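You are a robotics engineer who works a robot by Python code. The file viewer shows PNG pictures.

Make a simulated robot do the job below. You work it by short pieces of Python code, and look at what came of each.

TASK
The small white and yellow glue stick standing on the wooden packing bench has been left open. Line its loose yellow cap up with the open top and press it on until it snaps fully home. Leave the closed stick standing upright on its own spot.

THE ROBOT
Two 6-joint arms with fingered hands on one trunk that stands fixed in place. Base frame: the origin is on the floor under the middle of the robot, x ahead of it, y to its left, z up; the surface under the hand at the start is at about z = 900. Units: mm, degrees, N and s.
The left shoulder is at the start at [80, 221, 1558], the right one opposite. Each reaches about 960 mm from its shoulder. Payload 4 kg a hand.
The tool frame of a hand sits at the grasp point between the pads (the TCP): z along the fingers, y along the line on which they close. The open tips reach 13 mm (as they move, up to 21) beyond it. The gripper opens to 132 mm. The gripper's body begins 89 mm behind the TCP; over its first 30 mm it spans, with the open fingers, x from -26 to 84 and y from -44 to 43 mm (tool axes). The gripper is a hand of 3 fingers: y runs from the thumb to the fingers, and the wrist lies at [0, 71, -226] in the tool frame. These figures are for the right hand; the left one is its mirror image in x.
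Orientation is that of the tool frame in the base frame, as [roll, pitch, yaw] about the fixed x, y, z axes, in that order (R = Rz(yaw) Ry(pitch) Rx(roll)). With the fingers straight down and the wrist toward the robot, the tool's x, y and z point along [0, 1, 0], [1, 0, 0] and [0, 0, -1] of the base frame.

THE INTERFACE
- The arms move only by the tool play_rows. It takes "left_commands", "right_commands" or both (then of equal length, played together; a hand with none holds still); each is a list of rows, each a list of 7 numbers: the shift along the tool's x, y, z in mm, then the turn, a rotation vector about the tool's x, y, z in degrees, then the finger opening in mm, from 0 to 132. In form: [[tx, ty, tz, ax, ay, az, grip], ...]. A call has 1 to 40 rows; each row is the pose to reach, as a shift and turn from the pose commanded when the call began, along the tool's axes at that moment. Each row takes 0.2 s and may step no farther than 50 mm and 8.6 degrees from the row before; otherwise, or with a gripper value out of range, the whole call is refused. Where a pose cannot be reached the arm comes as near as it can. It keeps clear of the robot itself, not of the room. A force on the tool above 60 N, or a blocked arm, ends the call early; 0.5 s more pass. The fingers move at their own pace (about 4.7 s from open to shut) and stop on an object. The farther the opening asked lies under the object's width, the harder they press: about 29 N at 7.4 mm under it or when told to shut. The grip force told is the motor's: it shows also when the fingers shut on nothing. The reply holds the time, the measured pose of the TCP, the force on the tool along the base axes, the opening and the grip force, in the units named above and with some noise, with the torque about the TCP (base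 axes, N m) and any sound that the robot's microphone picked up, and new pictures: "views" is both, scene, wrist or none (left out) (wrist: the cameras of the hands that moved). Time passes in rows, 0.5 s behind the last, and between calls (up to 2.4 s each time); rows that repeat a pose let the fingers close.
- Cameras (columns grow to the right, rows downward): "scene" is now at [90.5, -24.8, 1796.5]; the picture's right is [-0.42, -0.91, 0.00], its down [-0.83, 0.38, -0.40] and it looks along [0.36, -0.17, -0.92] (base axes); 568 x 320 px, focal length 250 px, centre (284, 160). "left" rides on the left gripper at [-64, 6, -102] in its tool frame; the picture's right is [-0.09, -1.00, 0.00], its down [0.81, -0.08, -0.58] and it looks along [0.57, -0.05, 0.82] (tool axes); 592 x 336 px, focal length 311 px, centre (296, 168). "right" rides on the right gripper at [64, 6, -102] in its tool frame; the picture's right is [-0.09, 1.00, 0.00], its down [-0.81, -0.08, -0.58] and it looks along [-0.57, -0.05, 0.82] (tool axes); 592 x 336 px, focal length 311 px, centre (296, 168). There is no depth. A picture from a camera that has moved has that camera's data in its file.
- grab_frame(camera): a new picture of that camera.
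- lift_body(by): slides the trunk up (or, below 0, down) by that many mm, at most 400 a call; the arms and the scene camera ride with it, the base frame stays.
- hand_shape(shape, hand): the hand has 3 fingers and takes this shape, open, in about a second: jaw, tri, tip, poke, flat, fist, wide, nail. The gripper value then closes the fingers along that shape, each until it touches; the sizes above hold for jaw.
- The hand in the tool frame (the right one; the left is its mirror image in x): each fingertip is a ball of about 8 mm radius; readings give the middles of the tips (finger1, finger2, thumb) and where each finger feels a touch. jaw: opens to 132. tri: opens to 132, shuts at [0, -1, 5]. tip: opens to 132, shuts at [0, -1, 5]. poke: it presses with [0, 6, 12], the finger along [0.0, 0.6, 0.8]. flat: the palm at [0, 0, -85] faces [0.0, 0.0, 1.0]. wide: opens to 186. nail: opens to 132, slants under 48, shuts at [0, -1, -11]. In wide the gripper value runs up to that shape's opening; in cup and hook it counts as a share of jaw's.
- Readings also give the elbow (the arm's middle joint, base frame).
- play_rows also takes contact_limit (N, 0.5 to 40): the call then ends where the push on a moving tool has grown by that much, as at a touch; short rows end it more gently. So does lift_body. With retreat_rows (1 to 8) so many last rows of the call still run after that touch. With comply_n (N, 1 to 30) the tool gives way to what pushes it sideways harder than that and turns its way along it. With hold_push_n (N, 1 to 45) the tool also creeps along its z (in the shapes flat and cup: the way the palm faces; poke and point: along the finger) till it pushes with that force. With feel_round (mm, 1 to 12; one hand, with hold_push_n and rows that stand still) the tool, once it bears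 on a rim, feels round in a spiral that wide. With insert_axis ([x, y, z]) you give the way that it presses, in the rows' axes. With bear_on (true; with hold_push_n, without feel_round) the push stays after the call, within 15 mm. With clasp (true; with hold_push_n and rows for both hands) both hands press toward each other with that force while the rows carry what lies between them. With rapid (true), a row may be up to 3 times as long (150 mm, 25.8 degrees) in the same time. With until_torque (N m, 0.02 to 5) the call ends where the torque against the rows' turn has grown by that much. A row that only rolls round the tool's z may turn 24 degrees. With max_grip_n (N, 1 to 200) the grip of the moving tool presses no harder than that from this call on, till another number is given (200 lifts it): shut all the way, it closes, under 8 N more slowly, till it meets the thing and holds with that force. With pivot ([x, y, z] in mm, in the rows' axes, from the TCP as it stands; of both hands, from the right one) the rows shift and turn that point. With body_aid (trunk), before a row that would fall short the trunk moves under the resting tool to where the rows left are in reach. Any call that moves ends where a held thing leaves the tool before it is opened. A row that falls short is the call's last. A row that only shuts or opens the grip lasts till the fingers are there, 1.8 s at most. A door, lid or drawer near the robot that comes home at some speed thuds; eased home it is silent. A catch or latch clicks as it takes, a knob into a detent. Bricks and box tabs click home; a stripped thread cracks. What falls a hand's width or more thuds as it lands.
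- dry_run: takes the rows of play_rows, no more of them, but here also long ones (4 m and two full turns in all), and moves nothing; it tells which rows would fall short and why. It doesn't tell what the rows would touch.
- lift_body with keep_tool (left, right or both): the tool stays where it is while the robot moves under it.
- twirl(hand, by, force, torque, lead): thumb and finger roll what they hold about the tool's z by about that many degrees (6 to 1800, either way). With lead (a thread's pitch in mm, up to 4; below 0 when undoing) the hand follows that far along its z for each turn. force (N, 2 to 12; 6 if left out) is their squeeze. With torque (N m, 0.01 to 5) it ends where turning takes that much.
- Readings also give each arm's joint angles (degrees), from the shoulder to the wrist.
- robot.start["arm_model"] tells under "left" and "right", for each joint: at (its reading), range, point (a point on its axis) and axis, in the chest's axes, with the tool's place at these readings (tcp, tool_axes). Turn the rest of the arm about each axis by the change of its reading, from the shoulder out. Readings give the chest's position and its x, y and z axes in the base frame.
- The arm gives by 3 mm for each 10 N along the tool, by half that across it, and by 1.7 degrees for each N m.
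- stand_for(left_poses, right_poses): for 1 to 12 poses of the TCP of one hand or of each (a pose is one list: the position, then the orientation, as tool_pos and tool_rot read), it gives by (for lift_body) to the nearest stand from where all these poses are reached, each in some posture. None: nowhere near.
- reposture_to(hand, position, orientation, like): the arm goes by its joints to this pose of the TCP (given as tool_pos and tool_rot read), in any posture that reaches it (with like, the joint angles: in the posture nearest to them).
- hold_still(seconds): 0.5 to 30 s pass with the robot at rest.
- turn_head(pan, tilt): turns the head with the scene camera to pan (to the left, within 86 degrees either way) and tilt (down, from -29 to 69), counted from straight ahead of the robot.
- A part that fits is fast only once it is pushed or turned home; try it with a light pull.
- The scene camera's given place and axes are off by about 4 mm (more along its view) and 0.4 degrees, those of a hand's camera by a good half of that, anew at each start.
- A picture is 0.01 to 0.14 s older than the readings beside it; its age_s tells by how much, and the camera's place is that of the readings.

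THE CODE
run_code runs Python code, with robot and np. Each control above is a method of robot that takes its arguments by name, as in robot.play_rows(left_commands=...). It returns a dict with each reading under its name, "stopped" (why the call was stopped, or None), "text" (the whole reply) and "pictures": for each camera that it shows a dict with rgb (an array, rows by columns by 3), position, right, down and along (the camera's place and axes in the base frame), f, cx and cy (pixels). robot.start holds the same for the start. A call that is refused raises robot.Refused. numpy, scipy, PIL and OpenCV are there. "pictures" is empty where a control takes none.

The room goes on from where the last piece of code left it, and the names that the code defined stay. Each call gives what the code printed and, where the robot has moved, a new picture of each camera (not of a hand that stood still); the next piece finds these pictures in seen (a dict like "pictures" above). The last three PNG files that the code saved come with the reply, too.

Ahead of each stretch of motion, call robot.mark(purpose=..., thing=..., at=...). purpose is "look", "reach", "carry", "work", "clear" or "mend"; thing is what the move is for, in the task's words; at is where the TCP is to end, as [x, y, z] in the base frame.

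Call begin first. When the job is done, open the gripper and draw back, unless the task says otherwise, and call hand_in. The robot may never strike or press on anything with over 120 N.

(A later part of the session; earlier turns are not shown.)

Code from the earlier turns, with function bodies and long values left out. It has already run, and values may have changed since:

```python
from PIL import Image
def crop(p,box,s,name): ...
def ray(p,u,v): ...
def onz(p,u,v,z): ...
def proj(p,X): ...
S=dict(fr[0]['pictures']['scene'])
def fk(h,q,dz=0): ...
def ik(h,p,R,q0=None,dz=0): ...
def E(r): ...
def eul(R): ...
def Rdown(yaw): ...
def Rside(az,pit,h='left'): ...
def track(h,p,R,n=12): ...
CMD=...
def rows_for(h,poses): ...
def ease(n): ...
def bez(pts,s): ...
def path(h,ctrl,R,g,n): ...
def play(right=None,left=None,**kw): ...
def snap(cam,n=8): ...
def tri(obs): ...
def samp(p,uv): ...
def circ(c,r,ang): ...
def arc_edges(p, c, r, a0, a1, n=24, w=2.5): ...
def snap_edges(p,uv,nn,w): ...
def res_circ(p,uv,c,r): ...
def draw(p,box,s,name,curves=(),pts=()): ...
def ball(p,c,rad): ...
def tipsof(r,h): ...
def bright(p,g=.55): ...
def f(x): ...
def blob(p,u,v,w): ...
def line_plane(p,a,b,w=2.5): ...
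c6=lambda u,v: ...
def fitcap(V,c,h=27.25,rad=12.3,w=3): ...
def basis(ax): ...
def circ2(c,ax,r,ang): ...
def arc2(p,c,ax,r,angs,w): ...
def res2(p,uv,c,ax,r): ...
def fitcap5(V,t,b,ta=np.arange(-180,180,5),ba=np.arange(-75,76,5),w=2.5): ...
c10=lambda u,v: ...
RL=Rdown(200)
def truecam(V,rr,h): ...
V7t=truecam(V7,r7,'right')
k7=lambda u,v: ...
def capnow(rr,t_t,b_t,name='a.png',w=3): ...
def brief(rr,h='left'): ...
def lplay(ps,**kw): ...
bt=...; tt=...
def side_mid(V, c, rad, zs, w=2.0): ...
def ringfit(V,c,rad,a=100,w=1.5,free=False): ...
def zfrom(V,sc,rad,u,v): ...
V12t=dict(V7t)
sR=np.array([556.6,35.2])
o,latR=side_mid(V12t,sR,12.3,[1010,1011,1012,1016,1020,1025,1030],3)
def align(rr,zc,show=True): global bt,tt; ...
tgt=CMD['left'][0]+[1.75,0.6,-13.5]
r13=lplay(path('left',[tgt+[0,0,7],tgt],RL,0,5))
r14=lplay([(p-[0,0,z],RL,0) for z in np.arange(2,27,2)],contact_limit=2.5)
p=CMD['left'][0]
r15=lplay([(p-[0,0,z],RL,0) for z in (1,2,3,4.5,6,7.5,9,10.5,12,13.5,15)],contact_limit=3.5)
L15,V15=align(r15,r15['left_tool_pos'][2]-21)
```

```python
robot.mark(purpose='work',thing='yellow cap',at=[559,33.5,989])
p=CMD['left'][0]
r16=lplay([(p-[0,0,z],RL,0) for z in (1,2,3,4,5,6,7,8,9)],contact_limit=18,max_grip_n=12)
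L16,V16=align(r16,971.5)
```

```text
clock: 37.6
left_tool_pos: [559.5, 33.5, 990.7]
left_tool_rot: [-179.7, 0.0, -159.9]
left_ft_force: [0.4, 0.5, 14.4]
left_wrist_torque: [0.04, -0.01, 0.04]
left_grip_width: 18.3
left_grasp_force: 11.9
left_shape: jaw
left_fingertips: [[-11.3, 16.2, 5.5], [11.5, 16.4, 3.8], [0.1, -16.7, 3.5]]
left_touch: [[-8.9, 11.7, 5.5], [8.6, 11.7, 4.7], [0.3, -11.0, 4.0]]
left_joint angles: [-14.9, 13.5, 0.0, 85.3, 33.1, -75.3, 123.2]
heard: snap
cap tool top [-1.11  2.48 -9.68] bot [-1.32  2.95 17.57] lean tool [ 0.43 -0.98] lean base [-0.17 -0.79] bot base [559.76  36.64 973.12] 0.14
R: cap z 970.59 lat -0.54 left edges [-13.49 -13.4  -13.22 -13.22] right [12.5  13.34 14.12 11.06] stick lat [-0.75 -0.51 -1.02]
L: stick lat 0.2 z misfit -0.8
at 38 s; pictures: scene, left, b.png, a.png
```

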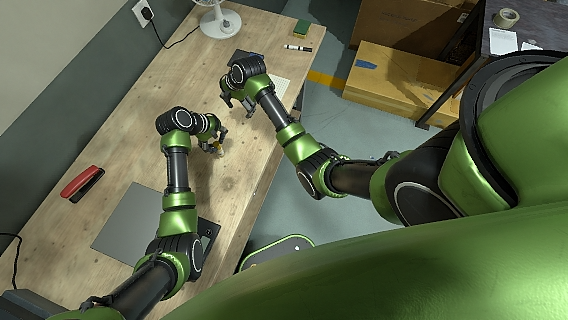

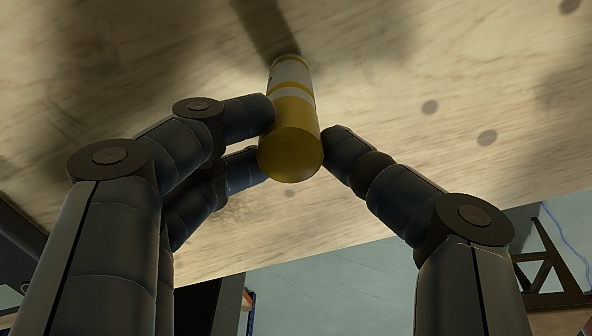

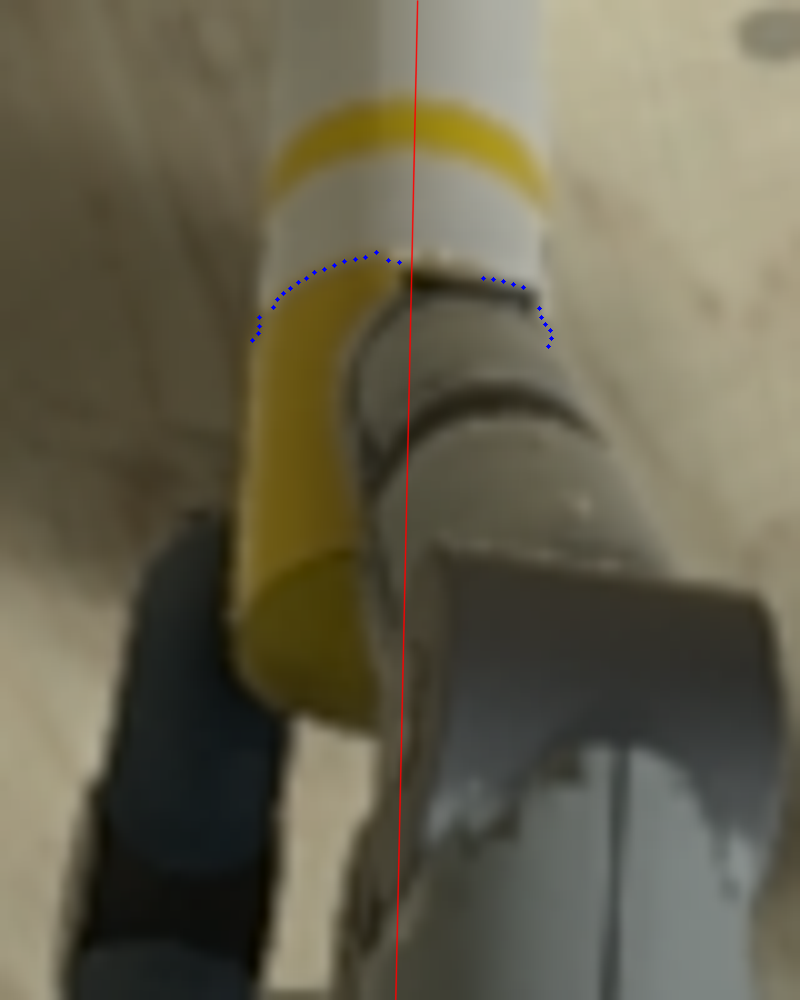

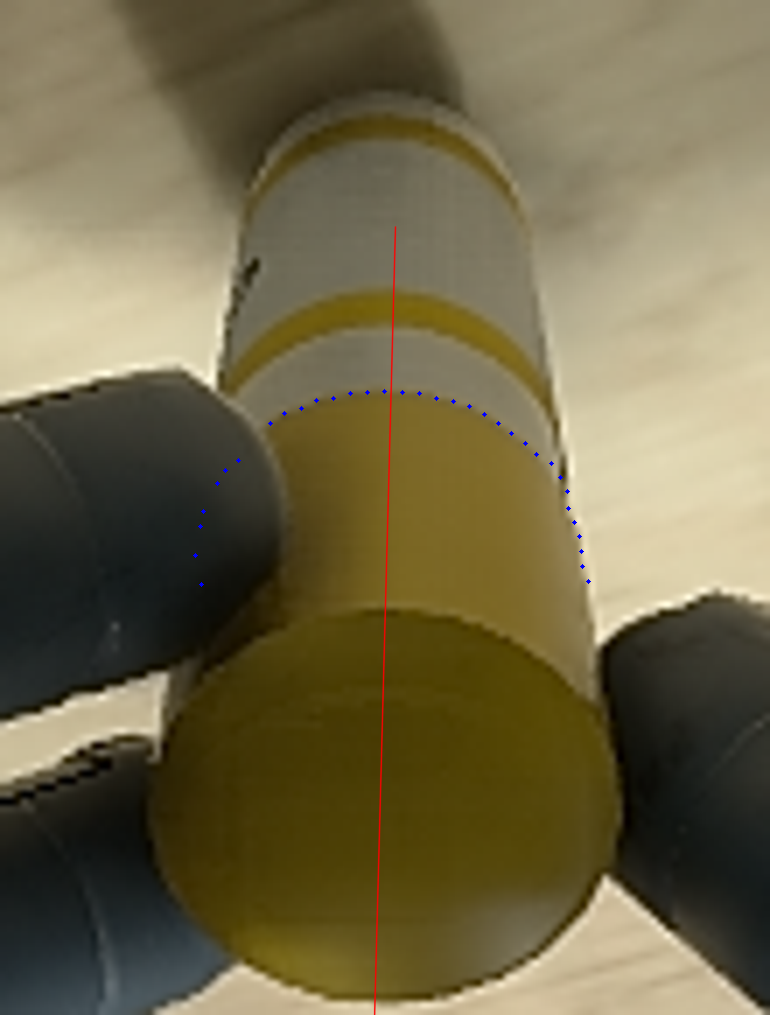

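```python
robot.mark(purpose='work',thing='yellow cap',at=[559,33.5,995])
p=CMD['left'][0]
r17=lplay([(p+[0,0,z],RL,0) for z in (2.5,5,7,8.5,10,11)],max_grip_n=7)
L17,V17=align(r17,974,show=False)
def strip(Vs,box,s,name):
    Image.fromarray(np.hstack([np.array(Image.fromarray(bright(V,.8)['rgb'].astype(np.uint8)).crop(box).resize(((box[2]-box[0])*s,(box[3]-box[1])*s),Image.BICUBIC)) for V in Vs])).save(name)
strip([V15,V16,V17],(260,185,335,310),7,'a.png')
for V in (V7t,V15,V16,V17):
    print([ringfit(V,np.r_[sR,z],12.3,70,w=3)[0] for z in (920.5,955,961)], blob(V,326,230,7))
```

```text
clock: 39.2
left_tool_pos: [559.2, 35.2, 995.7]
left_tool_rot: [-179.9, 0.0, -159.9]
left_ft_force: [0.1, -1.0, -0.2]
left_wrist_torque: [0.01, -0.01, 0.02]
left_grip_width: 17.9
left_grasp_force: 7.4
left_shape: jaw
left_fingertips: [[-11.3, 16.2, 5.5], [11.9, 16.0, 5.2], [0.1, -16.7, 3.5]]
left_touch: [[-8.0, 10.9, 4.4], [7.3, 12.0, 5.0], [0.0, -11.2, 3.3]]
left_joint angles: [-14.8, 13.3, 0.0, 86.4, 32.9, -76.3, 123.7]
cap tool top [-0.77  2.09 -8.17] bot [-1.5   2.28 19.07] lean tool [ 1.54 -0.39] lean base [-1.34 -0.8 ] bot base [559.83  37.82 976.63] 0.15
R: cap z 974.21 lat -0.79 left edges [-13.28 -13.28 -13.19 -13.43] right [12.65 12.68 13.94 12.59] stick lat [ 0.17 -0.99 -0.99]
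L: stick lat 0.13 z misfit 3.29
[array([556.51,  35.14, 920.06]), array([556.7 ,  35.27, 954.54]), array([556.6 ,  35.2 , 960.38])] (np.float64(326.4039735099338), np.float64(229.7748344370861))
[array([556.39,  35.06, 920.24]), array([556.61,  35.2 , 954.88]), array([556.53,  35.16, 960.73])] (np.float64(326.2431081081081), np.float64(229.8296159317212))
[array([556.94,  35.42, 919.05]), array([557.05,  35.5 , 953.58]), array([557.01,  35.47, 959.33])] (np.float64(325.8466558881991), np.float64(229.43327967650467))
[array([557.74,  35.94, 922.7 ]), array([557.38,  35.71, 957.18]), array([557.23,  35.61, 963.02])] (np.float64(326.3471440151416), np.float64(229.70572832785535))
at 39 s; pictures: scene, left, a.png
```

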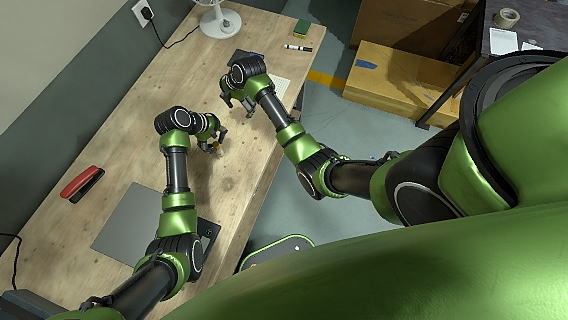

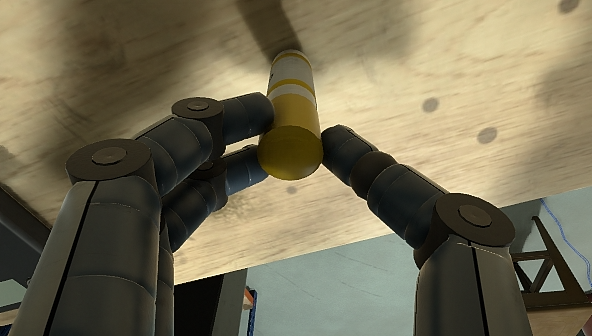

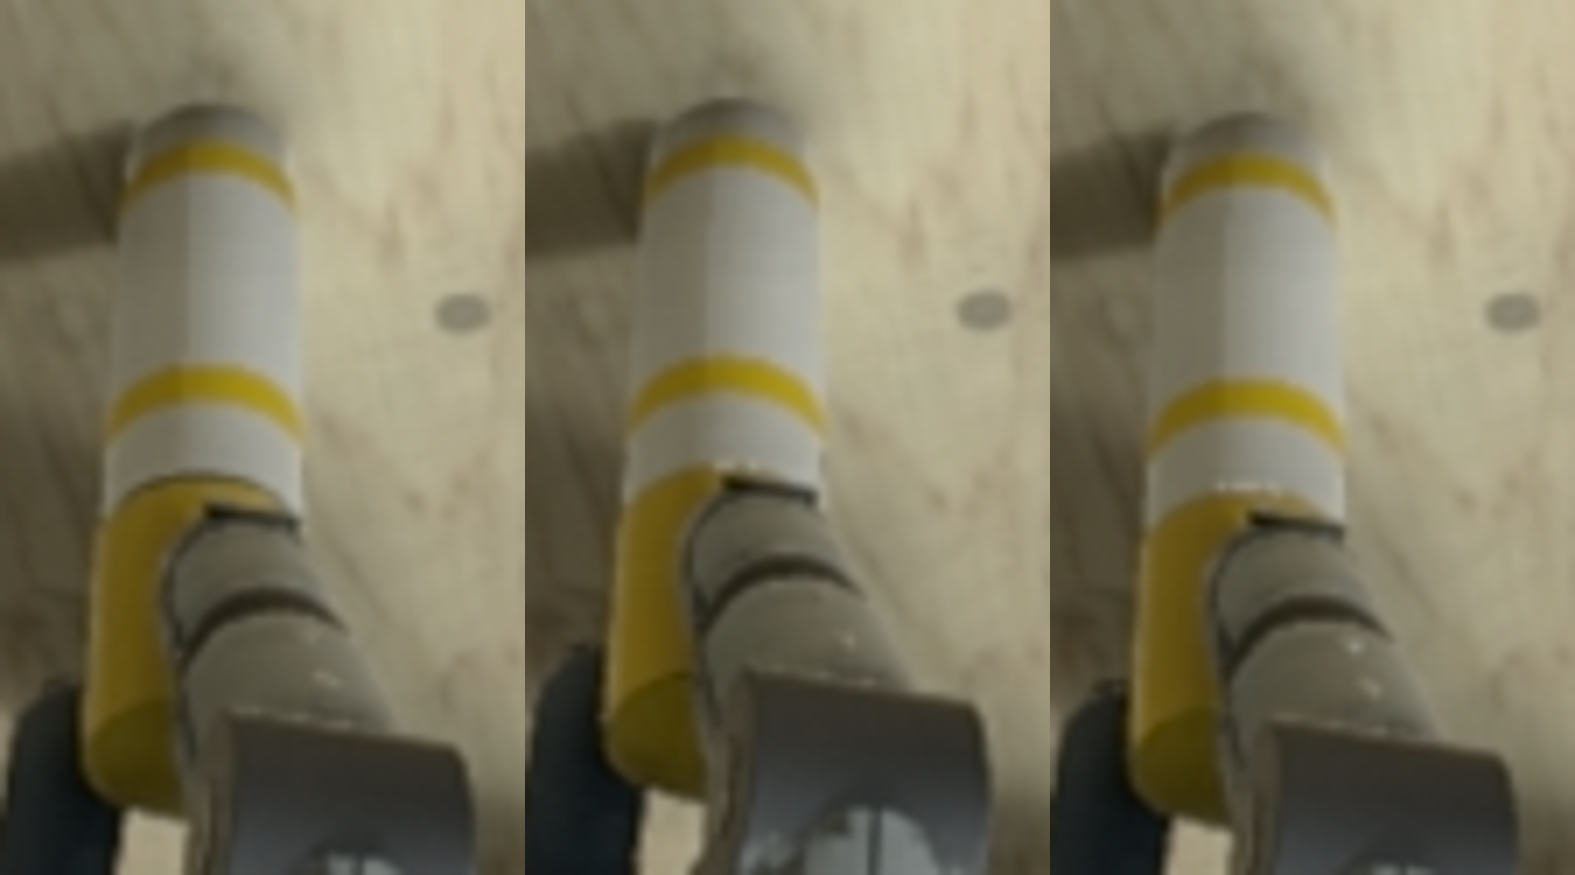

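```python
robot.mark(purpose='carry',thing='closed glue stick',at=[559,34.5,992.5])
p=CMD['left'][0]
r18=lplay([(p+[-.1*z,-.1*z,-z],RL,0) for z in (1.2,2.4,3.4,4.2)],contact_limit=3)
V18=dict(V7t); V18['rgb']=snap('right')['rgb']
print([ringfit(V18,np.r_[sR,z],12.3,70,w=2.5)[0] for z in (920.5,955,961)], blob(V18,326,230,7))
```

```text
clock: 40.2
left_tool_pos: [559.1, 33.7, 992.1]
left_tool_rot: [-179.9, 0.0, -159.9]
left_ft_force: [0.4, 0.6, 2.2]
left_wrist_torque: [-0.01, 0.01, 0.0]
left_grip_width: 17.9
left_grasp_force: 6.5
left_shape: jaw
left_fingertips: [[-11.3, 16.2, 5.5], [11.9, 16.0, 5.2], [0.1, -16.7, 3.5]]
left_touch: [[-8.1, 11.6, 5.4], [7.1, 11.9, 4.8], [0.1, -11.4, 4.1]]
left_joint angles: [-14.9, 13.3, 0.0, 86.0, 33.0, -75.9, 123.5]
[array([557.24,  35.61, 920.18]), array([556.86,  35.37, 954.72]), array([556.72,  35.28, 960.46])] (np.float64(326.2668830602998), np.float64(229.736558905542))
at 40 s; pictures: scene
```

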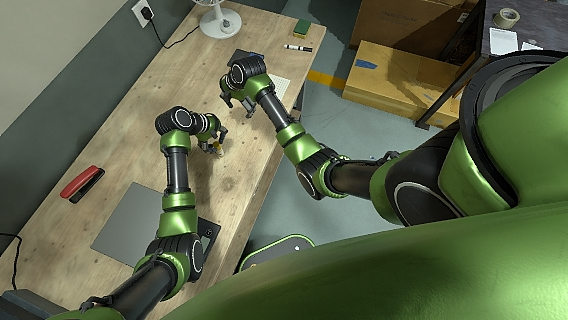

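```python
p=CMD['left'][0]; tgt=np.array([550,130,1075.])
ps=[(p,RL,g) for g in (23,29,35,42)]+path('left',[p+[0,0,60],p+[0,10,83],tgt],RL,70,12)
for q_ in ps: print(q_[0]-p)
d=robot.dry_run(left_commands=rows_for('left',ps)); print(d['text'])
if 'every row' in d['text']:
    robot.mark(purpose='clear',thing='closed glue stick',at=[550,130,1075])
    r19=lplay(ps)
    V19=dict(V7t); V19['rgb']=snap('right')['rgb']
    print([ringfit(V19,np.r_[sR,z],12.3,70,w=2.5)[0] for z in (920.5,955,961,971.6,998.6)])
    print('shoulder before',ringfit(V12t,np.r_[sR,971.5],12.3,70,w=1.5)[0])
    strip([V7t,V19],(255,185,325,320),7,'a.png')
    S19=snap('scene'); strip([S,S19],(40,10,330,300),3,'b.png')
```

```text
[0. 0. 0.]
[0. 0. 0.]
[0. 0. 0.]
[0. 0. 0.]
[-0.    0.01  3.5 ]
[-0.    0.19 12.73]
[-0.03  0.98 25.48]
[-0.14  3.15 39.49]
[-0.43  7.72 52.88]
[-1.01 15.66 64.3 ]
[-1.96 27.53 73.07]
[-3.28 43.01 79.09]
[-4.85 60.59 82.7 ]
[-6.41 77.57 84.52]
[-7.61 90.37 85.23]
[-8.08 95.32 85.4 ]
every row is in reach
left fingertips at the last pose, as now bent (base frame): [[556.0, 148.0, 1072.0], [533.0, 140.0, 1072.0], [556.0, 113.0, 1073.0]]
clock: 45.0
left_tool_pos: [549.5, 130.0, 1077.7]
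left_tool_rot: [-179.8, 0.0, -159.9]
left_ft_force: [0.6, 0.2, 1.0]
left_wrist_torque: [-0.01, 0.02, 0.01]
left_grip_width: 68.9
left_grasp_force: 0.1
left_shape: jaw
left_fingertips: [[-12.6, 41.9, 5.1], [11.8, 42.2, 4.5], [-0.2, -44.2, 3.9]]
left_joint angles: [-3.1, 12.0, 0.0, 102.2, 36.5, -94.5, 122.7]
[array([557.57,  35.83, 920.15]), array([557.83,  36.  , 954.76]), array([557.7 ,  35.91, 960.6 ]), array([557.84,  36.01, 971.81]), array([557.79,  35.97, 999.32])]
shoulder before [556.64  35.23 971.61]
at 45 s; pictures: scene, left, a.png, b.png
```

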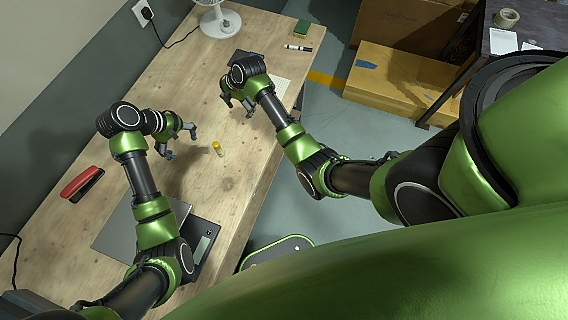

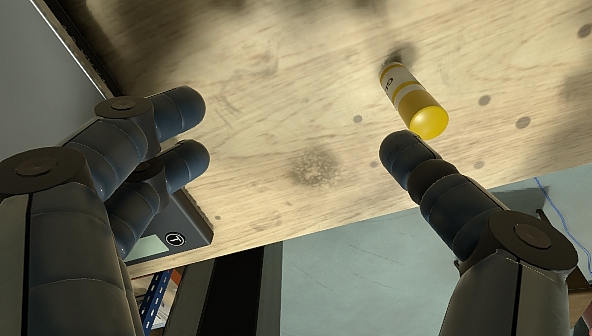

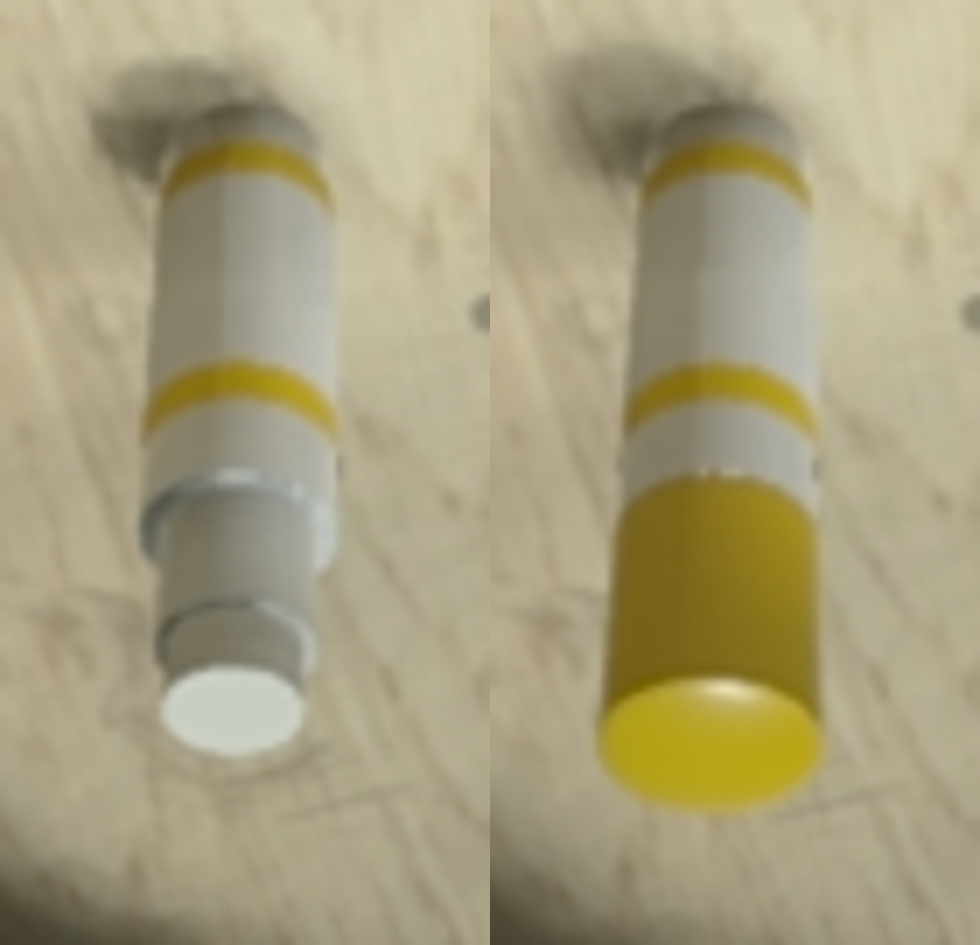

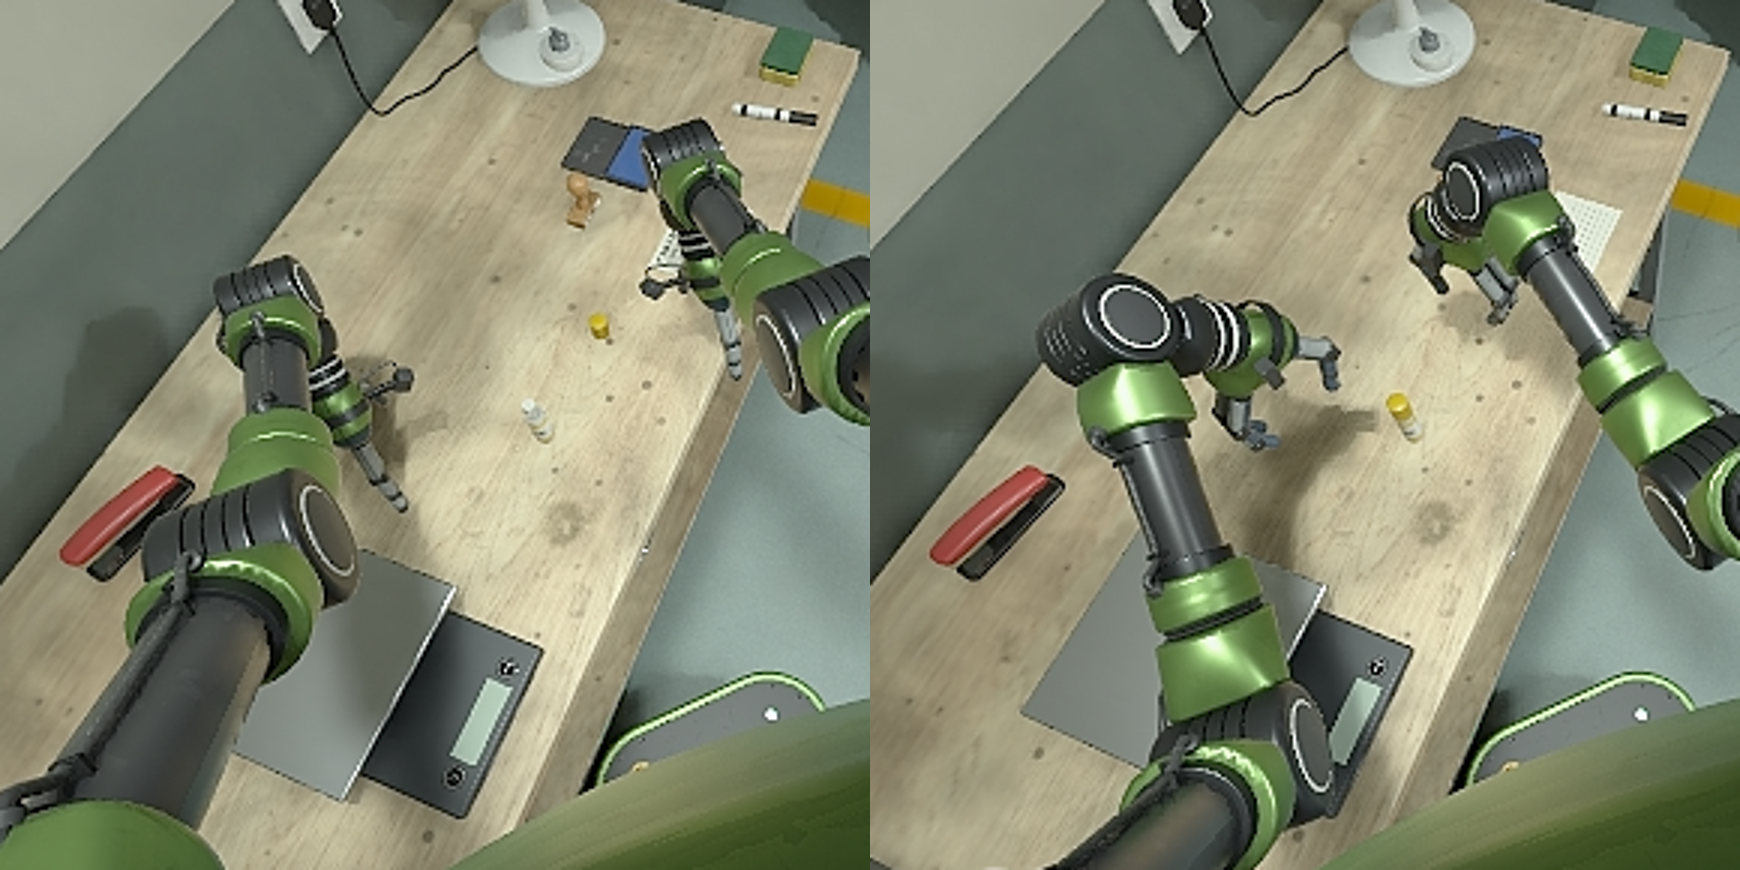

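Request:
hand_in()

```text
Handed in.
```

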